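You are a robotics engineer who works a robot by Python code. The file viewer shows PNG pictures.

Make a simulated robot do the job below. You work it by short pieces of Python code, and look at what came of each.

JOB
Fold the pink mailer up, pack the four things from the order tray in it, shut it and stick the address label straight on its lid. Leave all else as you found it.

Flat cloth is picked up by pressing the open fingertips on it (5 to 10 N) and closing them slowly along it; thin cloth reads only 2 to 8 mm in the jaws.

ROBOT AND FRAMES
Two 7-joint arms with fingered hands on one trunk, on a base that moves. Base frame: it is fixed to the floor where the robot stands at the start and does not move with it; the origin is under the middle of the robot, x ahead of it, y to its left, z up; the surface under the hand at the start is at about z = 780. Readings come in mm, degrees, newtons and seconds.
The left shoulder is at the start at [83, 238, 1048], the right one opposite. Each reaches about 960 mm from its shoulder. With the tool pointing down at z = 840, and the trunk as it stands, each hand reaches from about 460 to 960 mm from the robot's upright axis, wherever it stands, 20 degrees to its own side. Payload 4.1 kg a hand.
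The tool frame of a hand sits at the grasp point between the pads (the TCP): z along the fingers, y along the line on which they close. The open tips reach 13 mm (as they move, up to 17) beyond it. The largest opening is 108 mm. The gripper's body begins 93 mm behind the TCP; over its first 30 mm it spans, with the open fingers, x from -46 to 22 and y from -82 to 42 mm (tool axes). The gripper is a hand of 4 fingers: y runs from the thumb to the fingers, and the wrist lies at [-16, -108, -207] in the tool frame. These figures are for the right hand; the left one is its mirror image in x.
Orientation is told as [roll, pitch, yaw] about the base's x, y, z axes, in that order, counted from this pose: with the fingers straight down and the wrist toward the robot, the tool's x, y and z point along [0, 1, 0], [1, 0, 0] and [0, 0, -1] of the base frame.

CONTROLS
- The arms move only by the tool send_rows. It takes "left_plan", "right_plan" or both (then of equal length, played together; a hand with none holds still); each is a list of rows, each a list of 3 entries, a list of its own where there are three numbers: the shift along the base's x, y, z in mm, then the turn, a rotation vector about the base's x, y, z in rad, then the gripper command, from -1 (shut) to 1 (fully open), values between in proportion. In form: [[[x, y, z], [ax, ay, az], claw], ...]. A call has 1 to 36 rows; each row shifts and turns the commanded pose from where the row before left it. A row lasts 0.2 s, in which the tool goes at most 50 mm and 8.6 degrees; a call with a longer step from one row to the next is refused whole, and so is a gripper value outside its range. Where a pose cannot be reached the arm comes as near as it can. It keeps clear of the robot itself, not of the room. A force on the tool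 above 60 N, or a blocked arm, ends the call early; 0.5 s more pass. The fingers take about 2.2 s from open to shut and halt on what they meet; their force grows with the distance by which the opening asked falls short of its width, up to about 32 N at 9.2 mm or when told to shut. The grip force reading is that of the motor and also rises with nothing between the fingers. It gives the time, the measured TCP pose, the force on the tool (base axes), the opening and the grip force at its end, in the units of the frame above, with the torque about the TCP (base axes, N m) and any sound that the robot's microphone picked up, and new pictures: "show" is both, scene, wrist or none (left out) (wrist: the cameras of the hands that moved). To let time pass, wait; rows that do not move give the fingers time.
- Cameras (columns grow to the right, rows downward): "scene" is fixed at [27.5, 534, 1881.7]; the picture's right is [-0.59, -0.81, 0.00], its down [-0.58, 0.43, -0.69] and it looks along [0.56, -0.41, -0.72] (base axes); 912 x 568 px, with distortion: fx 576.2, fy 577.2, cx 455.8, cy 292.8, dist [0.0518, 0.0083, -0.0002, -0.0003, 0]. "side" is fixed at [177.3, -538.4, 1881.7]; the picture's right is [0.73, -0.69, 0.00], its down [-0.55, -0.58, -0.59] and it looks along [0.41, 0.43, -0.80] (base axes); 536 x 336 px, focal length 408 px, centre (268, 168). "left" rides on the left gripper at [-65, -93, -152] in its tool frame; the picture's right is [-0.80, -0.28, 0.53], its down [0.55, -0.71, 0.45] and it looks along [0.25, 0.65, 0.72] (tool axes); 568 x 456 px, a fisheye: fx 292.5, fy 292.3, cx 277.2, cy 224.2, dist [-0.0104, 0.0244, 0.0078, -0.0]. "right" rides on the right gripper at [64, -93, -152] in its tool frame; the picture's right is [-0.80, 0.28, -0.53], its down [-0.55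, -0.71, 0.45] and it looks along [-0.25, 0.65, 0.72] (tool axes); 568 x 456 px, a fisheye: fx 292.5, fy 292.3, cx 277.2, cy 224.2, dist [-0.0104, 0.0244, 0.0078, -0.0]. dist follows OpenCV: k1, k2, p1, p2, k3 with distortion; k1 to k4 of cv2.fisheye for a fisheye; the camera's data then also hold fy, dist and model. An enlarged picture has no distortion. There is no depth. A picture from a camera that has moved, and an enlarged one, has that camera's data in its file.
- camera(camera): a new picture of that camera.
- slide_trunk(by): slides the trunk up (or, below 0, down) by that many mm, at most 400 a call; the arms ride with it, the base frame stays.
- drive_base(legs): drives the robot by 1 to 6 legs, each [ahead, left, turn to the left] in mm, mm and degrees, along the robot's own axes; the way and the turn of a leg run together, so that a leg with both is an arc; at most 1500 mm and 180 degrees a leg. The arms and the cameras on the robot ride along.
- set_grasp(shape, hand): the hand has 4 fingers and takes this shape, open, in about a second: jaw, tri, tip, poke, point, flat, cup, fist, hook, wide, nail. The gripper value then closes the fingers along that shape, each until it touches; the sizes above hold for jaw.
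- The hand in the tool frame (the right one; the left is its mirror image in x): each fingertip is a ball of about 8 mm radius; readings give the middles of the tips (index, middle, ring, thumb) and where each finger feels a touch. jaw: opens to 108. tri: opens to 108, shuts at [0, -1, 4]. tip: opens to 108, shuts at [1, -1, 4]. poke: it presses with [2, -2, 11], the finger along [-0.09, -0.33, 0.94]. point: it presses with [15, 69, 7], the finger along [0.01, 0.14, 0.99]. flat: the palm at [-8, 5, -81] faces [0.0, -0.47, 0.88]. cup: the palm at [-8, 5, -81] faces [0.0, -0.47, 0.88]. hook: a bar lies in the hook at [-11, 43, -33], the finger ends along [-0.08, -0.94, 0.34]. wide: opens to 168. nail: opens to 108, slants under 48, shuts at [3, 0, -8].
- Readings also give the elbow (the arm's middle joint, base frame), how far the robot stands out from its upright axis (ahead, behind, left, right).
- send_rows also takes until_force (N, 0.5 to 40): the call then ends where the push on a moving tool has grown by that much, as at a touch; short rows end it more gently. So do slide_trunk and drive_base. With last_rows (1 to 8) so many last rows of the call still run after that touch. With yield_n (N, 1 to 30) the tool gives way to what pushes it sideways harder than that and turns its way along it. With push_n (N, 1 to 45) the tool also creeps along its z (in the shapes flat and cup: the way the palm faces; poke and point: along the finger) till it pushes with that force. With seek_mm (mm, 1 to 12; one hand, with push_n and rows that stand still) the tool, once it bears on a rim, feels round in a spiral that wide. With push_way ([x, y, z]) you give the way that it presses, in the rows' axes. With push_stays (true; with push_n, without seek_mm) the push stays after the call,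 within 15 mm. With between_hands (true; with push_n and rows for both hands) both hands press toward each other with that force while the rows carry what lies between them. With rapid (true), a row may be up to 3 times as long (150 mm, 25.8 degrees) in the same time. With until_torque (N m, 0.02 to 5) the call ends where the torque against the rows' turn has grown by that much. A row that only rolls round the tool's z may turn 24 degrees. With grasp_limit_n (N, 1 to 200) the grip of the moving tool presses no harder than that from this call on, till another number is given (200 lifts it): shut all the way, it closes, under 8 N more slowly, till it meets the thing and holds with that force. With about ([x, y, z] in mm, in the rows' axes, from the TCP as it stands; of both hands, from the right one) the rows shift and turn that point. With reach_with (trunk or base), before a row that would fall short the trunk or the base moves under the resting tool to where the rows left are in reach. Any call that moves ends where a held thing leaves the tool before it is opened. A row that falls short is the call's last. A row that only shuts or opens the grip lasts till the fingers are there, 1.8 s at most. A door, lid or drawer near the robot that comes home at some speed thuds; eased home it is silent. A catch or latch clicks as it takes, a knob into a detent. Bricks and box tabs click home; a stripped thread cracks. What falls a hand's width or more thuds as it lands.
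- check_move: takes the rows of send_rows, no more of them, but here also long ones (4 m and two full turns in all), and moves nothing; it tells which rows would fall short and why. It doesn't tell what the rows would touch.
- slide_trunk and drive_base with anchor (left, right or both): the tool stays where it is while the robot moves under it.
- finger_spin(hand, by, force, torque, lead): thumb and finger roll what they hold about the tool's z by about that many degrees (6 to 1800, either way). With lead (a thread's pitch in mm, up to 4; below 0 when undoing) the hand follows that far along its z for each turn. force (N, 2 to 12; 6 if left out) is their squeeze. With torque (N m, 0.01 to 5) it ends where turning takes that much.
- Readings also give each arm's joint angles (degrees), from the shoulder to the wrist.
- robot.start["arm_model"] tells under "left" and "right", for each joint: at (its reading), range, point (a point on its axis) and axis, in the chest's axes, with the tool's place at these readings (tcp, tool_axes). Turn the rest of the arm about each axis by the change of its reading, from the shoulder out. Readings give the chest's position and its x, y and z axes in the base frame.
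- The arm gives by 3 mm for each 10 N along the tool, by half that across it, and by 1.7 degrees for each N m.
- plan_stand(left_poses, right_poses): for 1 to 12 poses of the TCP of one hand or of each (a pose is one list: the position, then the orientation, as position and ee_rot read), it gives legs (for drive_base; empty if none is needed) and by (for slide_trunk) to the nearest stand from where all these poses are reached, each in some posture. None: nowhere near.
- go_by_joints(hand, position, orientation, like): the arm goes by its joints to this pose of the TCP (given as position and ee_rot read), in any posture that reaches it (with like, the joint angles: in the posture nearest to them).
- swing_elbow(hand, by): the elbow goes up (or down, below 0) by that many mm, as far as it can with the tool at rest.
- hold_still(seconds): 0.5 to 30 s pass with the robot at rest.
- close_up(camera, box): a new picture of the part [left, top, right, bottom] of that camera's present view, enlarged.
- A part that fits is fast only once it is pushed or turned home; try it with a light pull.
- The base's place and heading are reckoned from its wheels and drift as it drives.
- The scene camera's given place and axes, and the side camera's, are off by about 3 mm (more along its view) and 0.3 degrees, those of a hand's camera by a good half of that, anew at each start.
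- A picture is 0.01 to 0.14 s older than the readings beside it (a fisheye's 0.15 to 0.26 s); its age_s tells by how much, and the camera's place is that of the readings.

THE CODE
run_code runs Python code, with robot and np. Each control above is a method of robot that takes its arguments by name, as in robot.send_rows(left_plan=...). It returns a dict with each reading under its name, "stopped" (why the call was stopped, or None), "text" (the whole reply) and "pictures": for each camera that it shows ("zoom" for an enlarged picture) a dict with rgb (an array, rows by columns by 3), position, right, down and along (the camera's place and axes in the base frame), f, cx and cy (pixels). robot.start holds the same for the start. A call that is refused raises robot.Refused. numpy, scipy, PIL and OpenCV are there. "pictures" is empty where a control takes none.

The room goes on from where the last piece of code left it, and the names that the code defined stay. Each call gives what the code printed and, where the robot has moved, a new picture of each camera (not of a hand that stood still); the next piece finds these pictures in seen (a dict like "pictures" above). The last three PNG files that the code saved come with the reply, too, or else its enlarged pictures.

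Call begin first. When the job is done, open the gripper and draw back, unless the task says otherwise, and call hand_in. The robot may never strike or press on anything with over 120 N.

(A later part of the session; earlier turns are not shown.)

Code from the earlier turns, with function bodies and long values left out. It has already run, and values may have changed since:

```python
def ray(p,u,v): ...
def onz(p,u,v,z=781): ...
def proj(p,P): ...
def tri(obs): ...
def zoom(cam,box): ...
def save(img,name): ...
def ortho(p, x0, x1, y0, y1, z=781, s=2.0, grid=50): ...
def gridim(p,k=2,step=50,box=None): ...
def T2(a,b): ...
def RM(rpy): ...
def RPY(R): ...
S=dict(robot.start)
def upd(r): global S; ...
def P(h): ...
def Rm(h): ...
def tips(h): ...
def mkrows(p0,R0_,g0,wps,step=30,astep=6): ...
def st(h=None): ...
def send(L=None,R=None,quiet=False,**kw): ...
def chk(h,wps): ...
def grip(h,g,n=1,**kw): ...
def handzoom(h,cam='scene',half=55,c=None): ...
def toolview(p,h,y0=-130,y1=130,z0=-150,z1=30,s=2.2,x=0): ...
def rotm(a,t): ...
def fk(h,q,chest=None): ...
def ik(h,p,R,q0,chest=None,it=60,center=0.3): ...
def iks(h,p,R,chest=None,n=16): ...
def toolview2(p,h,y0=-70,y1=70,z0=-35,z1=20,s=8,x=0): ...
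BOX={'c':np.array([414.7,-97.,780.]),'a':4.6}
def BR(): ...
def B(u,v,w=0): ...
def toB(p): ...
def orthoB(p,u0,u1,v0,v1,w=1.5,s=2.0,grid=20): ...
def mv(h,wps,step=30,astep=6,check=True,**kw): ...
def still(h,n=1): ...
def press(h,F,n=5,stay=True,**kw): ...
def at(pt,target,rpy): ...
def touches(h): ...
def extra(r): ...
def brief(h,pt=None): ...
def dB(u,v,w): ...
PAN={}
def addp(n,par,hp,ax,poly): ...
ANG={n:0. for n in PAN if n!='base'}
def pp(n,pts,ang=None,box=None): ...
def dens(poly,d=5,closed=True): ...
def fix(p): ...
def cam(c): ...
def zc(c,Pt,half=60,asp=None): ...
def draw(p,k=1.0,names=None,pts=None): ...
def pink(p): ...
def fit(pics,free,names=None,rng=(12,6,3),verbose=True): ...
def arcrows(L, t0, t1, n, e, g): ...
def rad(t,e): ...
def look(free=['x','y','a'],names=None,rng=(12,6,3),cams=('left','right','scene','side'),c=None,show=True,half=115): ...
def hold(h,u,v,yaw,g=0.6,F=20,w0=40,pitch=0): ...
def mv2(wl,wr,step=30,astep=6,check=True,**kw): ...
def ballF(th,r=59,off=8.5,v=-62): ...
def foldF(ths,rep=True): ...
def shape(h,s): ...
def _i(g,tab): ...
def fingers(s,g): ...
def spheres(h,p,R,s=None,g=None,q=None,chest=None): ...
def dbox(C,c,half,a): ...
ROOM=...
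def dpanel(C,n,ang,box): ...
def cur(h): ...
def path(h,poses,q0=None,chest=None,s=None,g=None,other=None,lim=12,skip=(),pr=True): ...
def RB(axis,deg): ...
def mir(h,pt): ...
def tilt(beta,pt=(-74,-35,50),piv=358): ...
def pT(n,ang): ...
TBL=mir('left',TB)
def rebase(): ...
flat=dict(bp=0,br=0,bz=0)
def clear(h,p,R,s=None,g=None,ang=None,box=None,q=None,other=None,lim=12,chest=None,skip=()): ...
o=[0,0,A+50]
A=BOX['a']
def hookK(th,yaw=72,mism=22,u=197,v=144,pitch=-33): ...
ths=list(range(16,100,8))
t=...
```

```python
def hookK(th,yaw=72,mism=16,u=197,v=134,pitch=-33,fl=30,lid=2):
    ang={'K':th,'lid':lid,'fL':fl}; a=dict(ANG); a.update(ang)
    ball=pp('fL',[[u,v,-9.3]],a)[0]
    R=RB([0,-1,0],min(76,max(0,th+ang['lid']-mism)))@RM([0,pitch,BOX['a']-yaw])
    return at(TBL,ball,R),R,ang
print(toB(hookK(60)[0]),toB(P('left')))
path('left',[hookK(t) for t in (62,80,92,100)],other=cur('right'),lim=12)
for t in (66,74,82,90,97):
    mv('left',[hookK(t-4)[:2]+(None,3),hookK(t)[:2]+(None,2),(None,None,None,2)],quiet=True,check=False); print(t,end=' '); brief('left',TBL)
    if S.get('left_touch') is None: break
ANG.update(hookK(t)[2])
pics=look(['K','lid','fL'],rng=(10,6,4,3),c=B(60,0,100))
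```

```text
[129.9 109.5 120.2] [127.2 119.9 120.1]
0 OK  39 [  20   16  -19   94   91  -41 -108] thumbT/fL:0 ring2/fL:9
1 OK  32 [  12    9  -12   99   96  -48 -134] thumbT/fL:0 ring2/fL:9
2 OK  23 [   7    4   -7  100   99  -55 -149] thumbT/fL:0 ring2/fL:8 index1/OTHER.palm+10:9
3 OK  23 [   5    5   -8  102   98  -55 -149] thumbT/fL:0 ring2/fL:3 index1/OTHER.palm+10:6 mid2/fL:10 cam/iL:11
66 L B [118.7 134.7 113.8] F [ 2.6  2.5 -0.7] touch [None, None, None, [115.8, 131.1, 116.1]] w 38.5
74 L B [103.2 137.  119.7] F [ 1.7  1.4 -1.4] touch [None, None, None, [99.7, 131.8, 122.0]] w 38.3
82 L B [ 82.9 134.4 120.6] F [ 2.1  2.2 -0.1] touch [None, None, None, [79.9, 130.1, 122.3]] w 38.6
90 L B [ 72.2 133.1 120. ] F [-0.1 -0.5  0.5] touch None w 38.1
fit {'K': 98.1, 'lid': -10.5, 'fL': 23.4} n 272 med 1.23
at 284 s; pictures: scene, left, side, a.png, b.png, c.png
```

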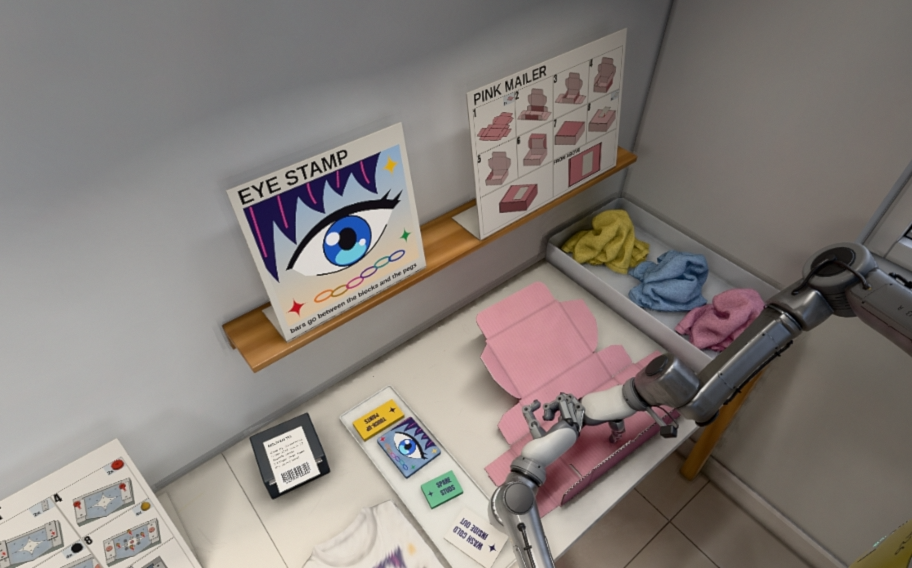

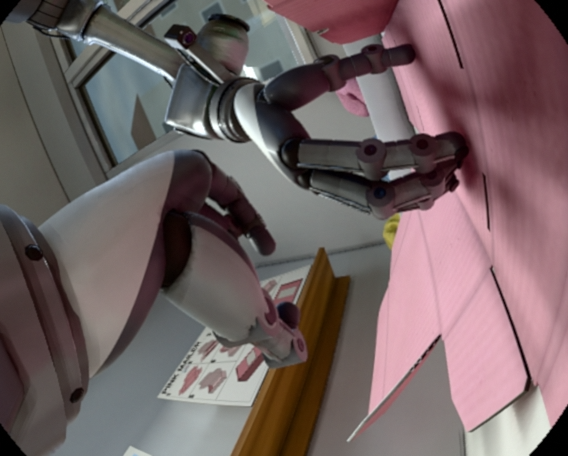

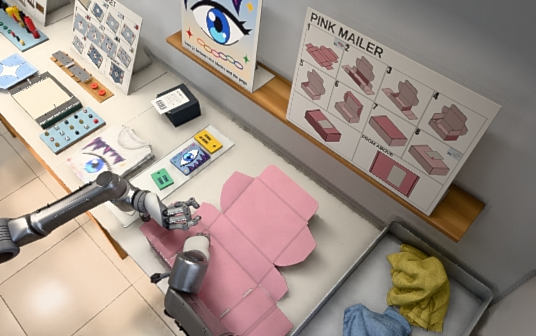

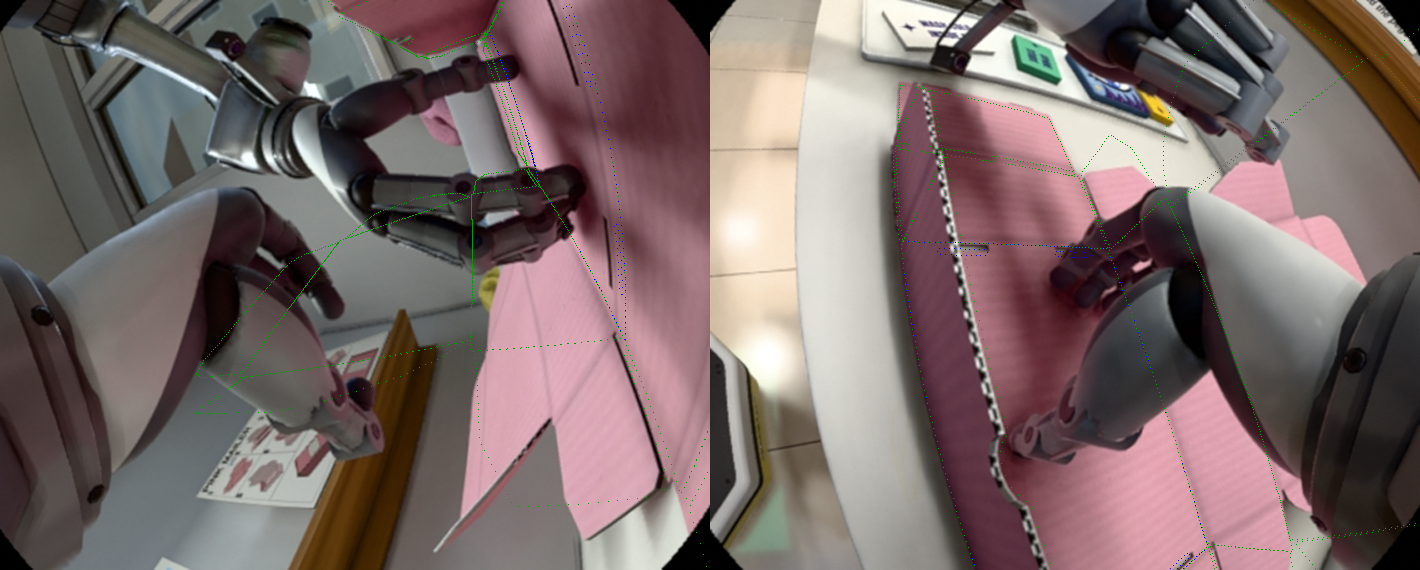

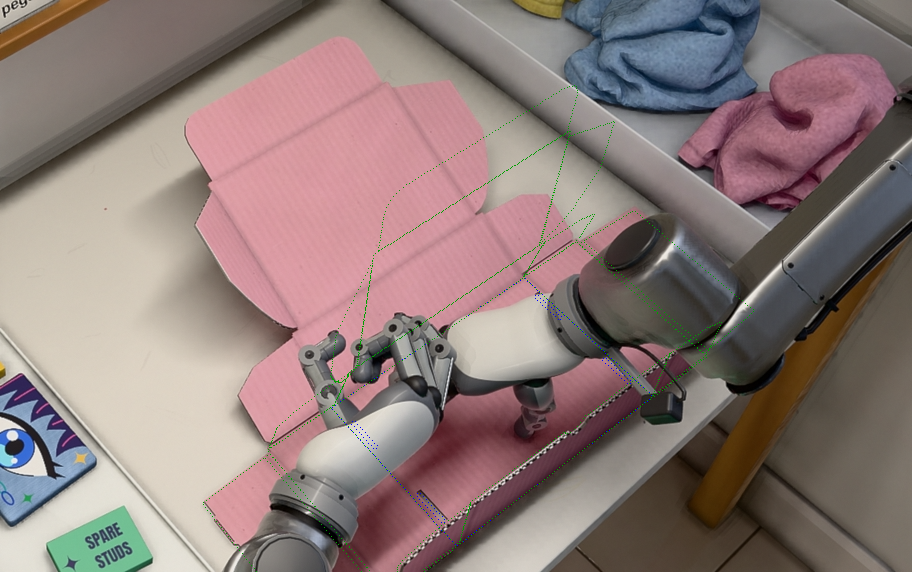

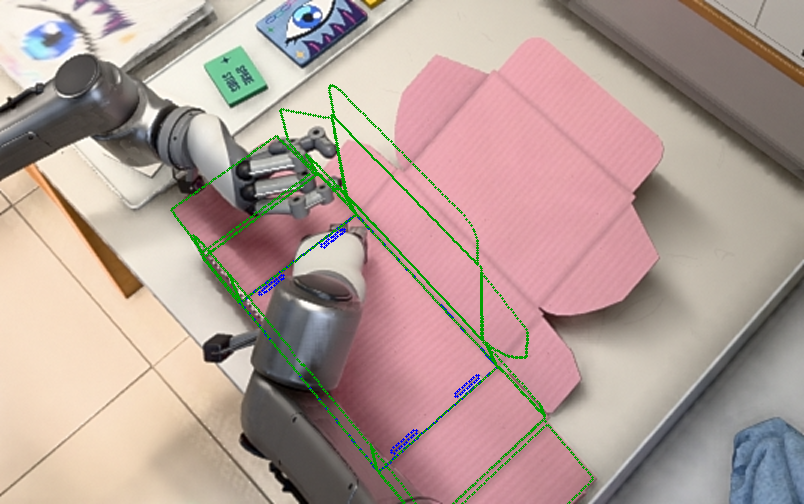

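```python
mv('left',[(P('left')+dB(0,90,30),None),(B(0,215,160),[0,0,A-20])],quiet=True)
shape('left','jaw')
ANG.update(K=25,lid=0,fL=35)
pics=look(['x','y','a','K','lid','fL','tuck'],rng=(20,12,6,4,3),c=B(120,0,40)); A=BOX['a']
IB=np.array([1,27,-8.])
def hookT(th,v=-20,lid=None,tk=None,inside=11,yaw=8,pitch=None):
    ang={'K':th,'lid':ANG['lid'] if lid is None else lid,'tuck':ANG['tuck'] if tk is None else tk}; a=dict(ANG); a.update(ang)
    ball=pp('tuck',[[358-inside,v,-9.5]],a)[0]
    R=RM([0,np.interp(th,[30,90,130],[10,12,30]) if pitch is None else pitch,BOX['a']+yaw])
    return at(IB,ball,R),R,ang
oh=spheres('left',B(0,215,15),RM([0,0,A]),'jaw',0.7)
path('right',[hookT(t) for t in (ANG['K'],40,60,80,100,115,130)],s='nail',g=-0.3,other=oh,lim=15)
path('left',[(B(0,215,15),[0,0,A],{'K':t,'lid':5}) for t in (25,100,130)],s='jaw',g=0.7,lim=20,skip=('table','iL','tL'))
```

```text
fit {'x': 370.5, 'y': -105.4, 'a': -0.6, 'K': 31.6, 'lid': -5.7, 'fL': 39.5, 'tuck': 5.4} n 712 med 0.91
0 OK  45 [ 72  24 -74  48  65 -55  37] mid1/tuck:-2 indexT/tuck:0 ring1/tuck:6
1 OK  52 [ 71  29 -69  61  60 -62  42] mid1/tuck:-2 indexT/tuck:0 ring1/tuck:6
2 OK  47 [ 75  43 -74  87  63 -68  56] mid1/tuck:0 indexT/tuck:0 ring1/tuck:8
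3 OK  35 [ 80  53 -80 108  65 -70  70] indexT/tuck:0 mid1/tuck:2 ring1/tuck:10
4 OK  19 [ 84  59 -83 124  70 -73  80] indexT/tuck:0 mid1/tuck:8
5 OK  11 [ 85  61 -85 133  75 -74  85] indexT/tuck:0 mid1/tuck:13
6 OK  5 [ 83  60 -87 138  76 -75  90] indexT/tuck:0
0 OK  34 [ 14  18 -42 109  -5 -81  49] indexT/sL:12
1 OK  34 [ 17  22 -47 109  -2 -81  55] indexT/sL:12 index1/eKL:18
2 OK  34 [ 19  25 -50 110  -1 -81  59] index1/eKL:10 indexT/sL:12
at 290 s; pictures: scene, left, side, a.png, b.png, c.png
```

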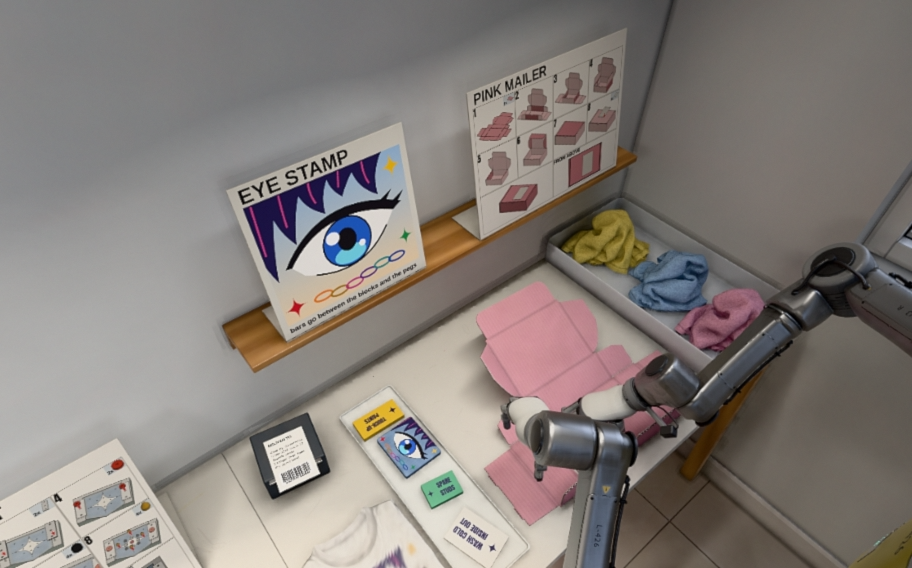

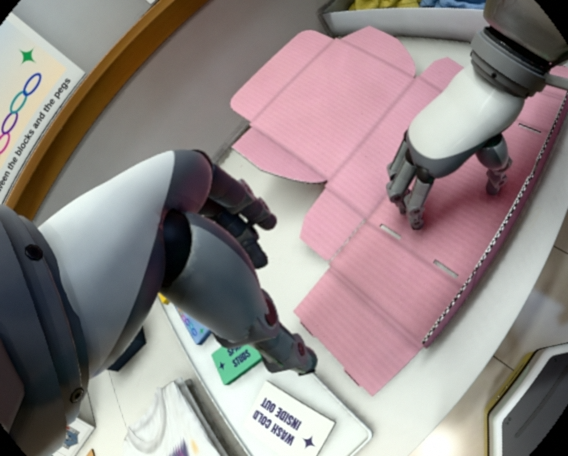

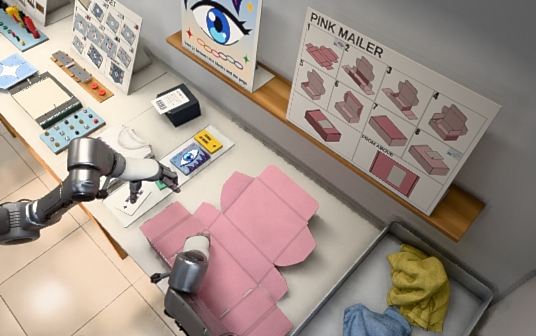

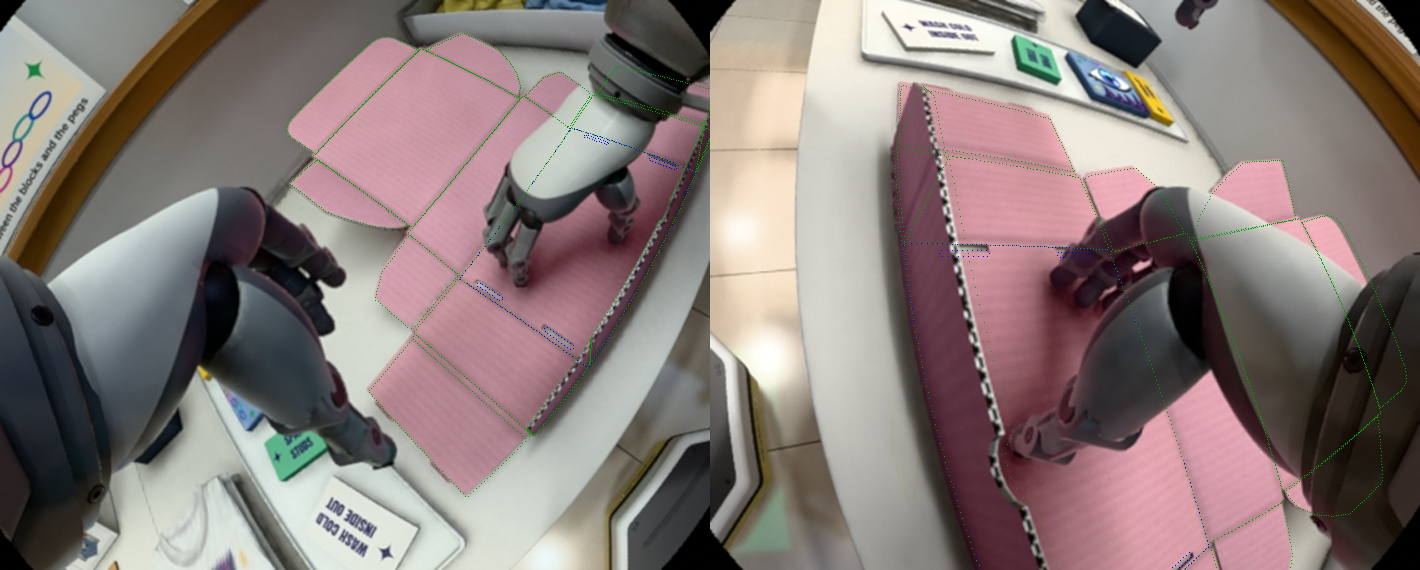

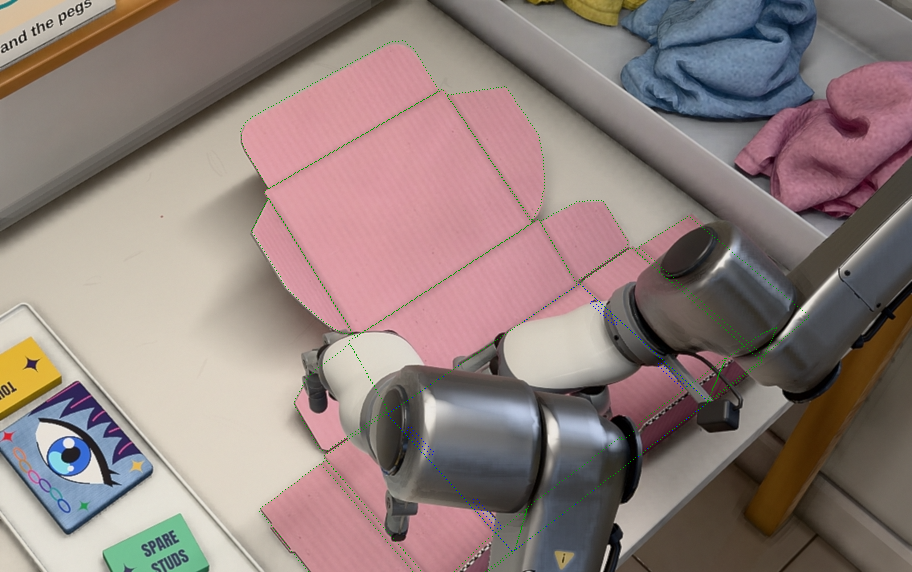

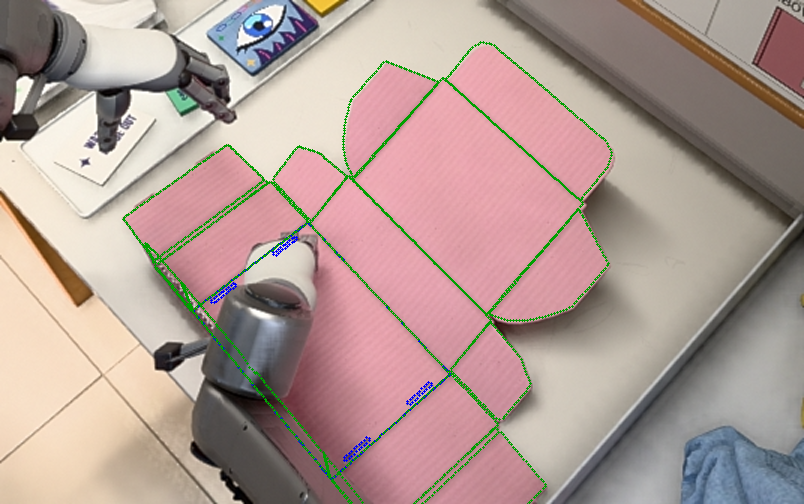

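```python
hold('left',0,218,0,0.7,24,w0=60)
mv('right',[(P('right')+[0,0,110],None),(B(60,-40,190),[0,10,A+15])],quiet=True)
shape('right','nail'); grip('right',-0.3,n=3,quiet=True)
mv('right',[(B(200,-25,200),[0,13,A+8])],quiet=True)
pics=look(['x','y','a','K','lid','tuck'],rng=(8,4,3),c=B(120,0,40),show=False); A=BOX['a']
o=[0,13,A+8]
def tk(du,off,v=-20): return pp('tuck',[[358+du,v,off]])[0]
wp=[(at(IB,tk(16,30),o),o),(at(IB,tk(16,-12),o),o),(at(IB,tk(-9,-12),o),o)]
print([toB(tk(0,0))]); path('right',wp,lim=25)
mv('right',wp[:1],quiet=True); mv('right',wp[1:],step=6,until_force=2.5); brief('right',IB)
save(np.hstack([zc('left',tk(0,0),40)['rgb'],zc('right',tk(0,0),60)['rgb']]),'a.png')
save(zc('scene',tk(0,0),40)['rgb'],'b.png');save(zc('side',tk(0,0),30)['rgb'],'c.png')
```

```text
>> stopped in row 5 (left hand): the force on the tool changed by as much as was asked; the commanded pose now lies on the row's line, as far along as the tool got
L B [  1.5 215.2  15. ] F [-1.   3.2 26. ] touch [None, [54.5, 224.5, 4.4], None, [-59.6, 217.9, 3.2]] w 93.9
fit {'x': 369.7, 'y': -107.1, 'a': -0.5, 'K': 29.2, 'lid': -2.3, 'tuck': -3.7} n 487 med 0.99
[array([327.9, -20. , 127.6])]
0 OK  34 [ 77  20 -71  37  72 -60  27] palm/shelf:21 indexT/tuck:25
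1 FAR26 30 [ 79  18 -89  32  88 -50  26] thumbT/tuck:10 indexT/tuck:11 mid2/tuck:13 ring2/tuck:22
2 OK  30 [ 74  17 -71  32  70 -56  26] mid1/tuck:-3 indexT/tuck:3 ring1/tuck:5 thumbT/tuck:10 thumbT/lid:13
right hand would fall short: row 1 (row 1: the arm is stretched; short by 21.0 mm and 0.0 degrees; another posture of the arm reaches the last pose; with reach_with the robot looks for a place from which the rows are in reach)
right fingertips at the last pose, as now bent (base frame): [[693.0, -127.0, 892.0], [674.0, -141.0, 941.0], [674.0, -158.0, 951.0], [641.0, -136.0, 905.0]]
Traceback (most recent call last):
  File "code44", line 11, in <module>
    mv('right',wp[:1],quiet=True); mv('right',wp[1:],step=6,until_force=2.5); brief('right',IB)
                                   ~~^^^^^^^^^^^^^^^^^^^^^^^^^^^^^^^^^^^^^^^
  File "code17", line 6, in mv
    if 'every row is in reach' not in r['text']: print(r['text']); raise RuntimeError('not in reach')
                                                                   ^^^^^^^^^^^^^^^^^^^^^^^^^^^^^^^^^^
RuntimeError: not in reach
at 305 s; pictures: scene, right, left, side, 472_zoom.png, 474_zoom.png
```

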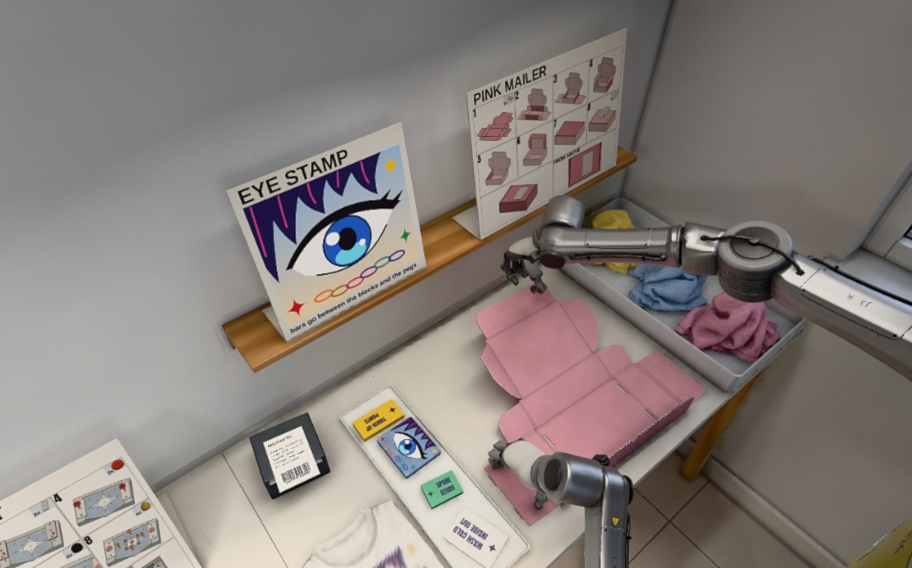

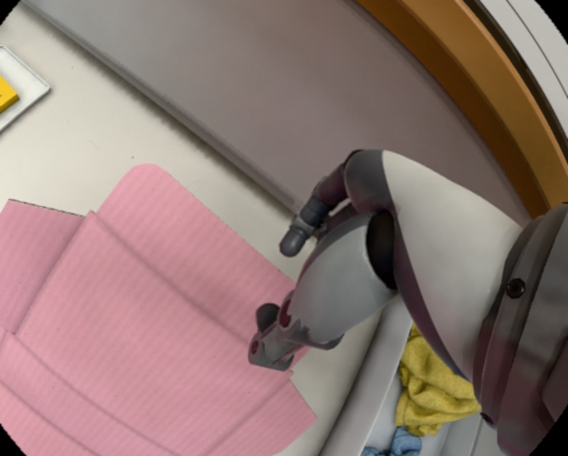

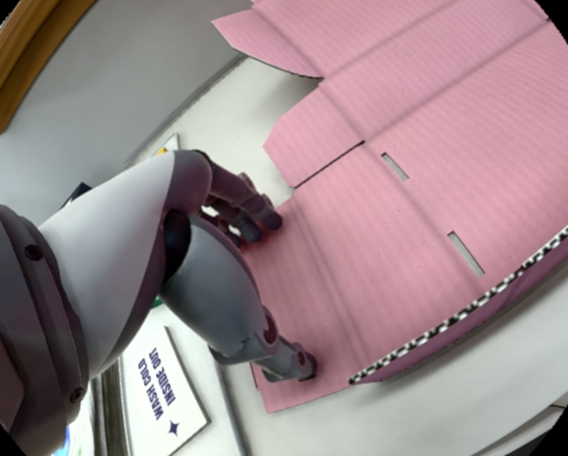

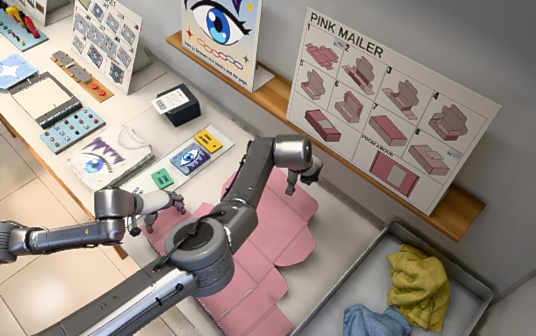

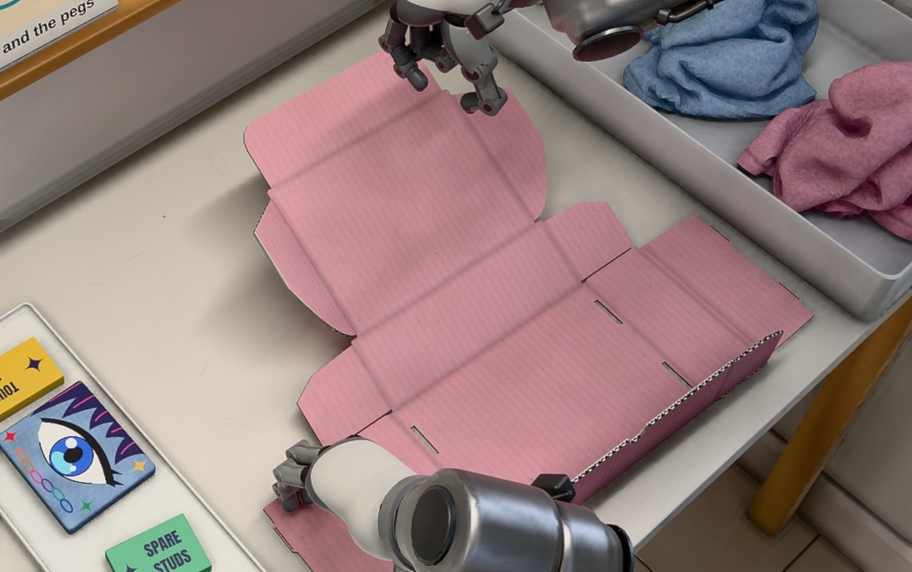

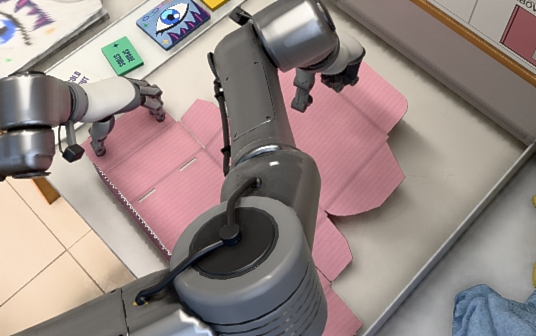

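```python
r=upd(robot.slide_trunk(by=-70,anchor='both')); extra(r); st()
press('left',24,quiet=True); brief('left')
pics=look(['K','lid','tuck'],rng=(8,4,3),c=B(120,0,40),show=False)
o=[0,8,A+8]
wp=[(at(IB,tk(15,20,-35),o),o),(at(IB,tk(15,-12,-35),o),o),(at(IB,tk(-9,-12,-35),o),o)]
print([toB(tk(0,0))]); path('right',wp,lim=25)
mv('right',wp,step=6,until_force=2.5); brief('right',IB)
save(np.hstack([zc('left',tk(0,0,-35),40)['rgb'],zc('right',tk(0,0,-35),60)['rgb']]),'a.png')
save(zc('scene',tk(0,0,-35),40)['rgb'],'b.png')
```

```text
L p [374.1 110.7 794.4] r [ 0.3 -0.8 -0.4] F [-0.7  1.4 23. ] w 89.1 gf 0.8 j [ 15  12 -35 116  -6 -92  40] el [ 17 295 836]
R p [ 673.9 -137.6  939.6] r [-0.3 13.2  7.4] F [-0.6  0.4  0.5] w 38.2 gf 0.1 j [ 89  28 -93  48  92 -56  34] el [ 295 -275 1222]
L B [  3.9 217.6  13.6] F [ 1.7  1.6 25. ] touch [[61.5, 205.4, 2.3], [57.4, 227.5, 2.5], None, [-57.4, 220.6, 3.2]] w 89.1
fit {'K': 29.9, 'lid': -3.4, 'tuck': -1.7} n 524 med 0.87
[array([327.1, -20. , 129.1])]
0 OK  53 [ 78  31 -73  55  68 -60  37] indexT/tuck:16
1 OK  42 [ 76  24 -66  45  65 -59  30] thumbT/tuck:8 indexT/tuck:10 mid2/tuck:12 ring2/tuck:20
2 OK  51 [ 72  29 -66  56  60 -61  37] mid1/tuck:-3 indexT/tuck:3 ring1/tuck:5 thumbT/tuck:8 thumbT/lid:10
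R p [ 663.7 -149.6  889.6] r [0.3 7.7 7.4] F [ 0.2  0.3 -0.4] w 38.2 gf 0.1 j [ 85  34 -97  61  80 -46  46] el [ 286 -317 1202]
R B [321.8 -35.4 113.9] F [ 0.2  0.3 -0.4] touch None w 38.2
Traceback (most recent call last):
  File "code45", line 9, in <module>
    save(np.hstack([zc('left',tk(0,0,-35),40)['rgb'],zc('right',tk(0,0,-35),60)['rgb']]),'a.png')
                    ~~^^^^^^^^^^^^^^^^^^^^^^^
  File "code21", line 43, in zc
    return fix(zoom(c,[max(0,u-half*a),max(0,v-half),min(W,u+half*a),min(H,v+half)]))
               ~~~~^^^^^^^^^^^^^^^^^^^^^^^^^^^^^^^^^^^^^^^^^^^^^^^^^^^^^^^^^^^^^^^^^
  File "code2", line 38, in zoom
    return robot.close_up(camera=cam,box=[int(b) for b in box])['pictures']['zoom']
           ~~~~~~~~~~~~~~^^^^^^^^^^^^^^^^^^^^^^^^^^^^^^^^^^^^^^
Refused: -28 is not a number from 0 to 456
at 312 s; pictures: scene, right, side, 484_zoom.png, 486_zoom.png
```

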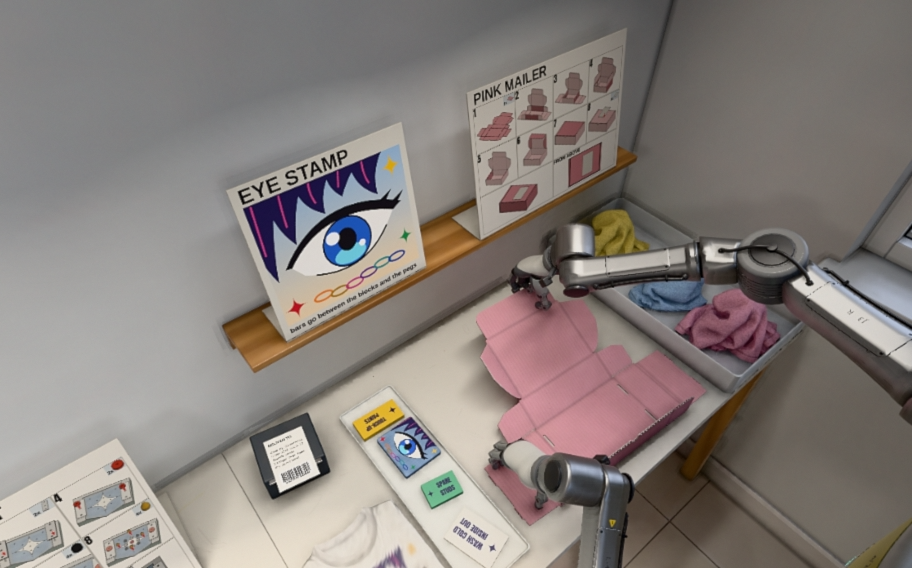

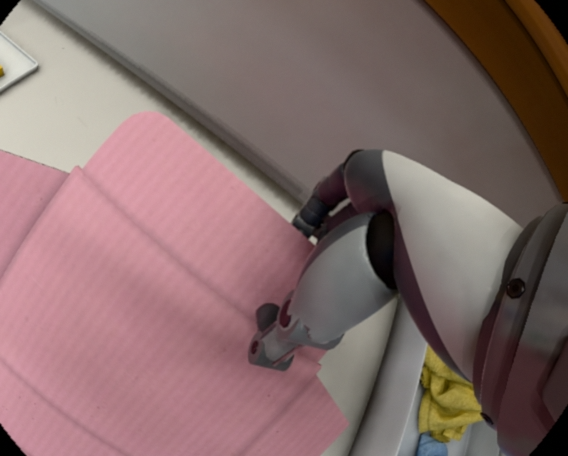

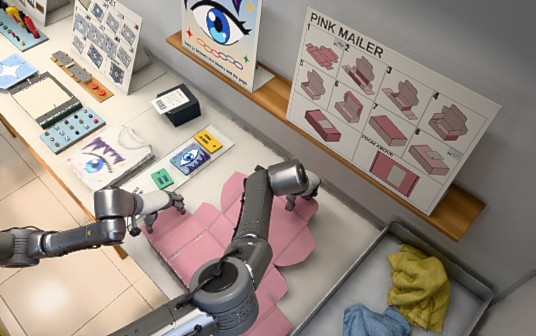

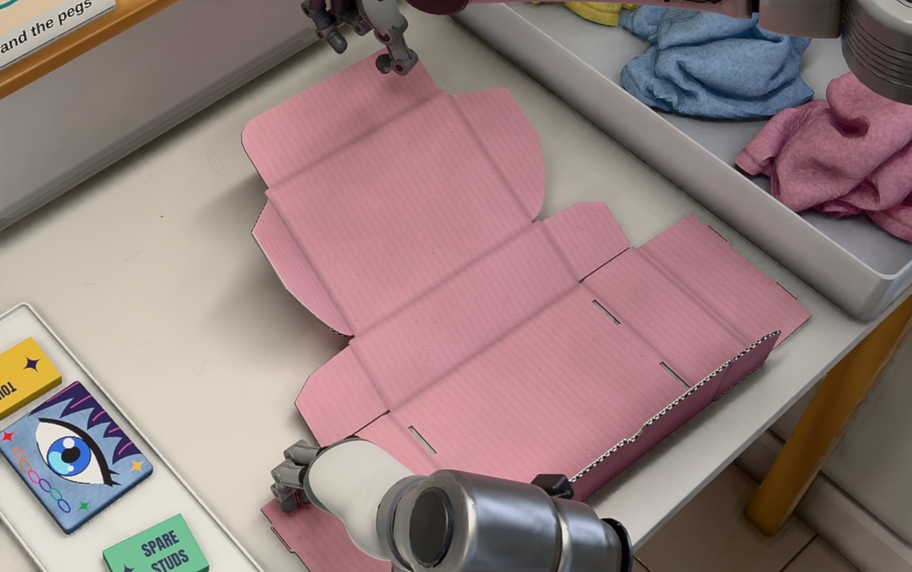

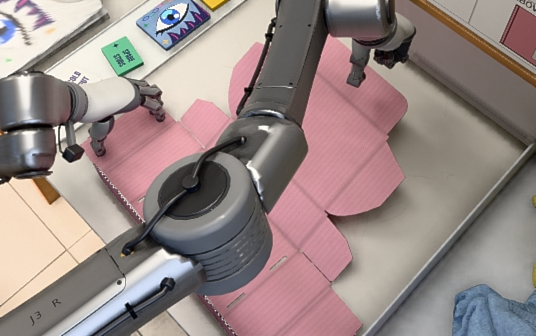

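```python
def zc(c,Pt,half=60,asp=None):
    p=cam(c); u,v=proj(p,Pt)[0]; H,W=p['rgb'].shape[:2]
    a=asp or (1.5 if c in('scene','side') else 1.0)
    u=np.clip(u,min(half*a,W/2),max(W-half*a,W/2)); v=np.clip(v,min(half,H/2),max(H-half,H/2))
    return fix(zoom(c,[max(0,u-half*a),max(0,v-half),min(W,u+half*a),min(H,v+half)]))
def hookT(th,v=-35,lid=None,tk=None,inside=10,yaw=8,pitch=None):
    ang={'K':th,'lid':ANG['lid'] if lid is None else lid,'tuck':ANG['tuck'] if tk is None else tk}; a=dict(ANG); a.update(ang)
    ball=pp('tuck',[[358-inside,v,-9.5]],a)[0]
    R=RM([0,np.interp(th,[30,90,130],[8,14,32]) if pitch is None else pitch,BOX['a']+yaw])
    return at(IB,ball,R),R,ang
def pullK(t0,t1,lid,tk_):
    l0,k0=ANG['lid'],ANG['tuck']; n=int(np.ceil(abs(t1-t0)/2.5))
    wp=[hookT(t0+(t1-t0)*k/n,lid=l0+(lid-l0)*k/n,tk=k0+(tk_-k0)*k/n)[:2]+(None,1) for k in range(1,n+1)]
    mv('right',wp+[(None,None,None,2)],quiet=True,check=False); brief('right',IB)
    ANG.update(K=t1,lid=lid,tuck=tk_)
pullK(ANG['K'],48,2,4)
pics=look(['K','lid','tuck'],rng=(12,6,4,3),c=B(120,0,80),show=False)
pullK(ANG['K'],68,max(ANG['lid'],4),max(ANG['tuck'],6))
pics=look(['K','lid','tuck'],rng=(12,6,4,3),c=B(100,0,110))
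```

```text
R B [256.2 -34.7 205.3] F [ 0.6 -0.3 -0.8] touch None w 38.4
fit {'K': 49.3, 'lid': 0.4, 'tuck': 3.2} n 538 med 0.85
R B [169.2 -33.2 256. ] F [ 0.4  1.5 -0.7] touch [[162.4, -33.4, 257.4], None, None, None] w 38.4
fit {'K': 65.5, 'lid': 7.7, 'tuck': 1.2} n 518 med 0.97
at 317 s; pictures: scene, right, side, a.png, b.png, c.png
```

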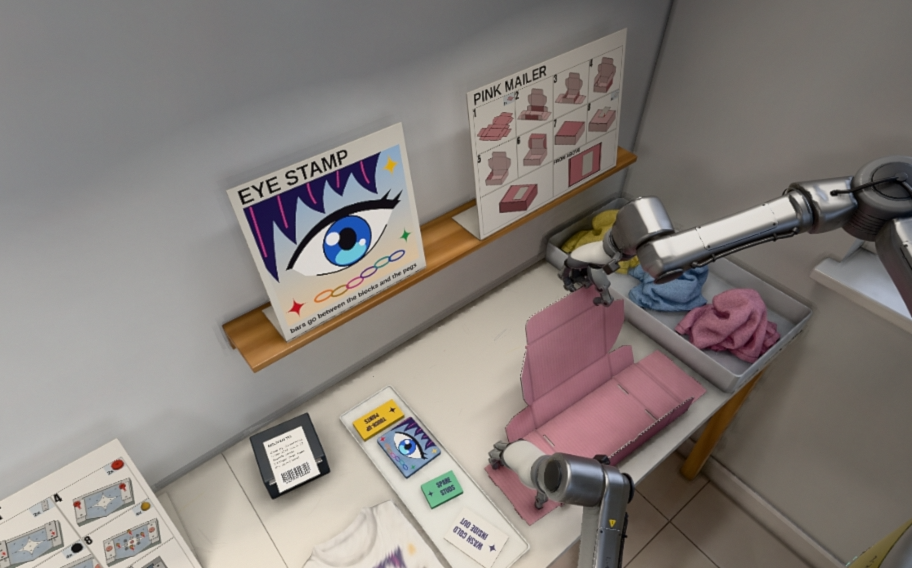

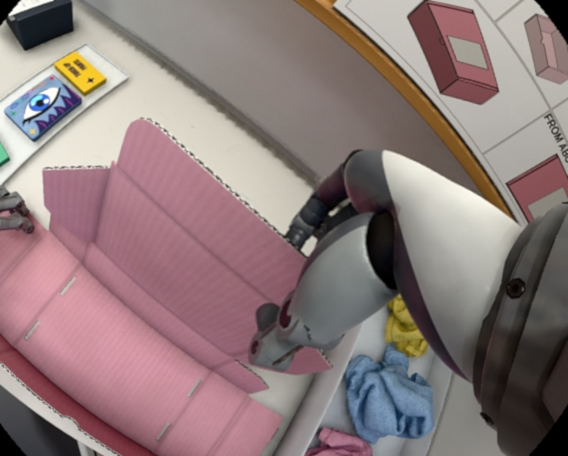

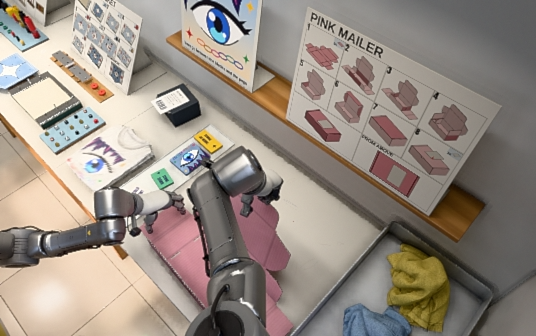

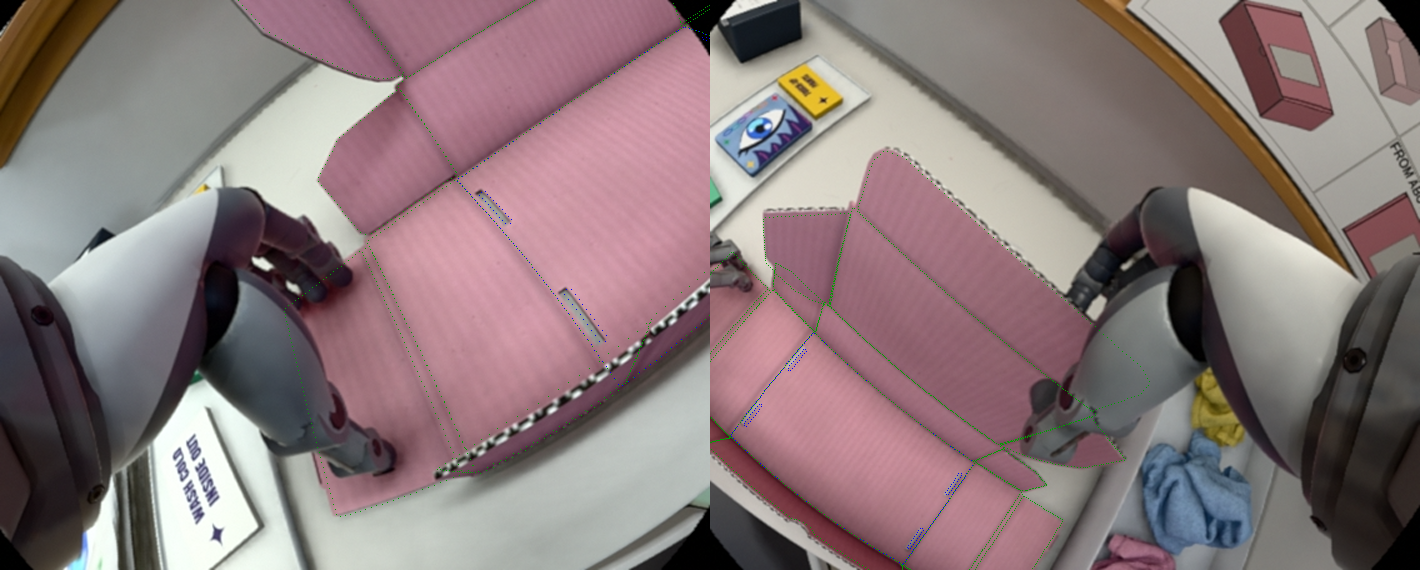

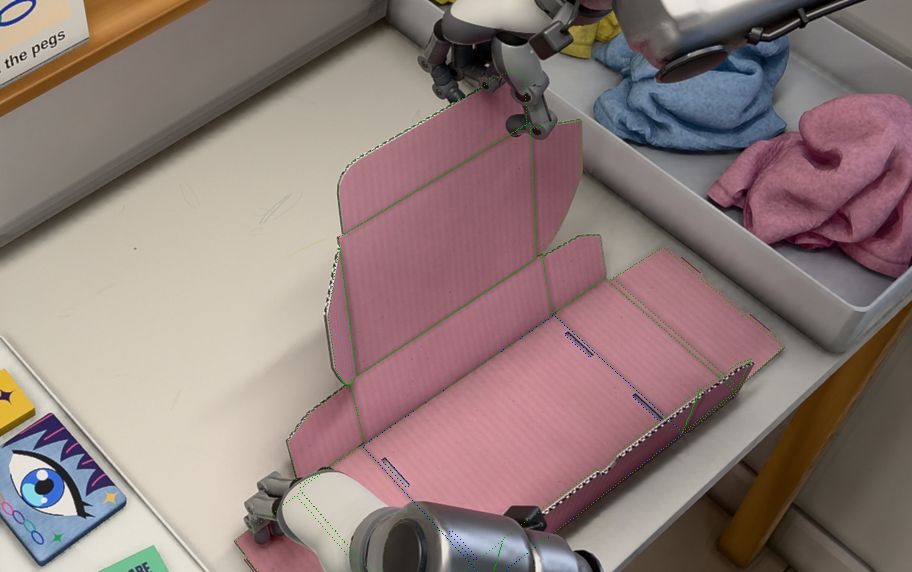

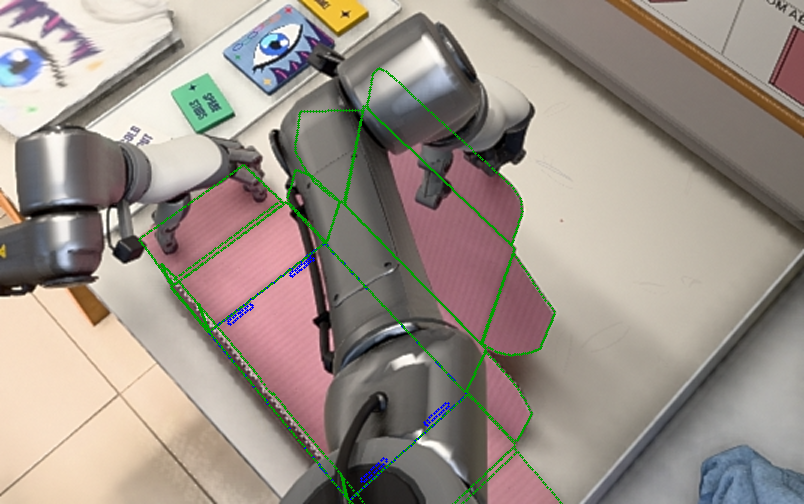

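```python
for k,l in ((110,10),(125,12),(128,16)):
    print(k,clear('left',P('left'),Rm('left'),ang={'K':k,'lid':l},q=S['left_joint angles'],lim=25,skip=('table','iL','tL','sL')))
path('right',[hookT(t,lid=11,tk=2) for t in (90,110,118,126)],other=cur('left'),lim=15)
pullK(ANG['K'],90,9,2)
pics=look(['K','lid','tuck'],rng=(12,6,4,3),c=B(60,0,110),show=False)
pullK(ANG['K'],110,ANG['lid'],ANG['tuck'])
pics=look(['K','lid','tuck'],rng=(12,6,4,3),c=B(30,0,110))
```

```text
110 index1/eKL:13
125 index1/eKL:12
128 index1/eKL:12
0 OK  16 [ 93  65 -83 128  77 -73  79] indexT/tuck:0 mid1/tuck:8
1 OK  5 [ 93  67 -84 139  84 -75  85] indexT/tuck:0
2 OK  2 [ 92  67 -85 142  84 -75  88] indexT/tuck:0
3 FAR20 1 [ 90  66 -86 143  84 -75  90] indexT/tuck:0
R B [ 52.8 -38.2 273.5] F [0.6 0.5 0.3] touch [[46.2, -37.6, 272.5], None, None, None] w 37.8
fit {'K': 88.4, 'lid': 10.3, 'tuck': 3.9} n 424 med 0.81
R B [-44.5 -33.9 243.9] F [ 0.9 -1.6  0.8] touch [[-51.2, -31.9, 237.2], None, None, None] w 37.9
fit {'K': 111.1, 'lid': 2.9, 'tuck': 24.8} n 507 med 0.9
at 321 s; pictures: scene, right, side, a.png, b.png, c.png
```

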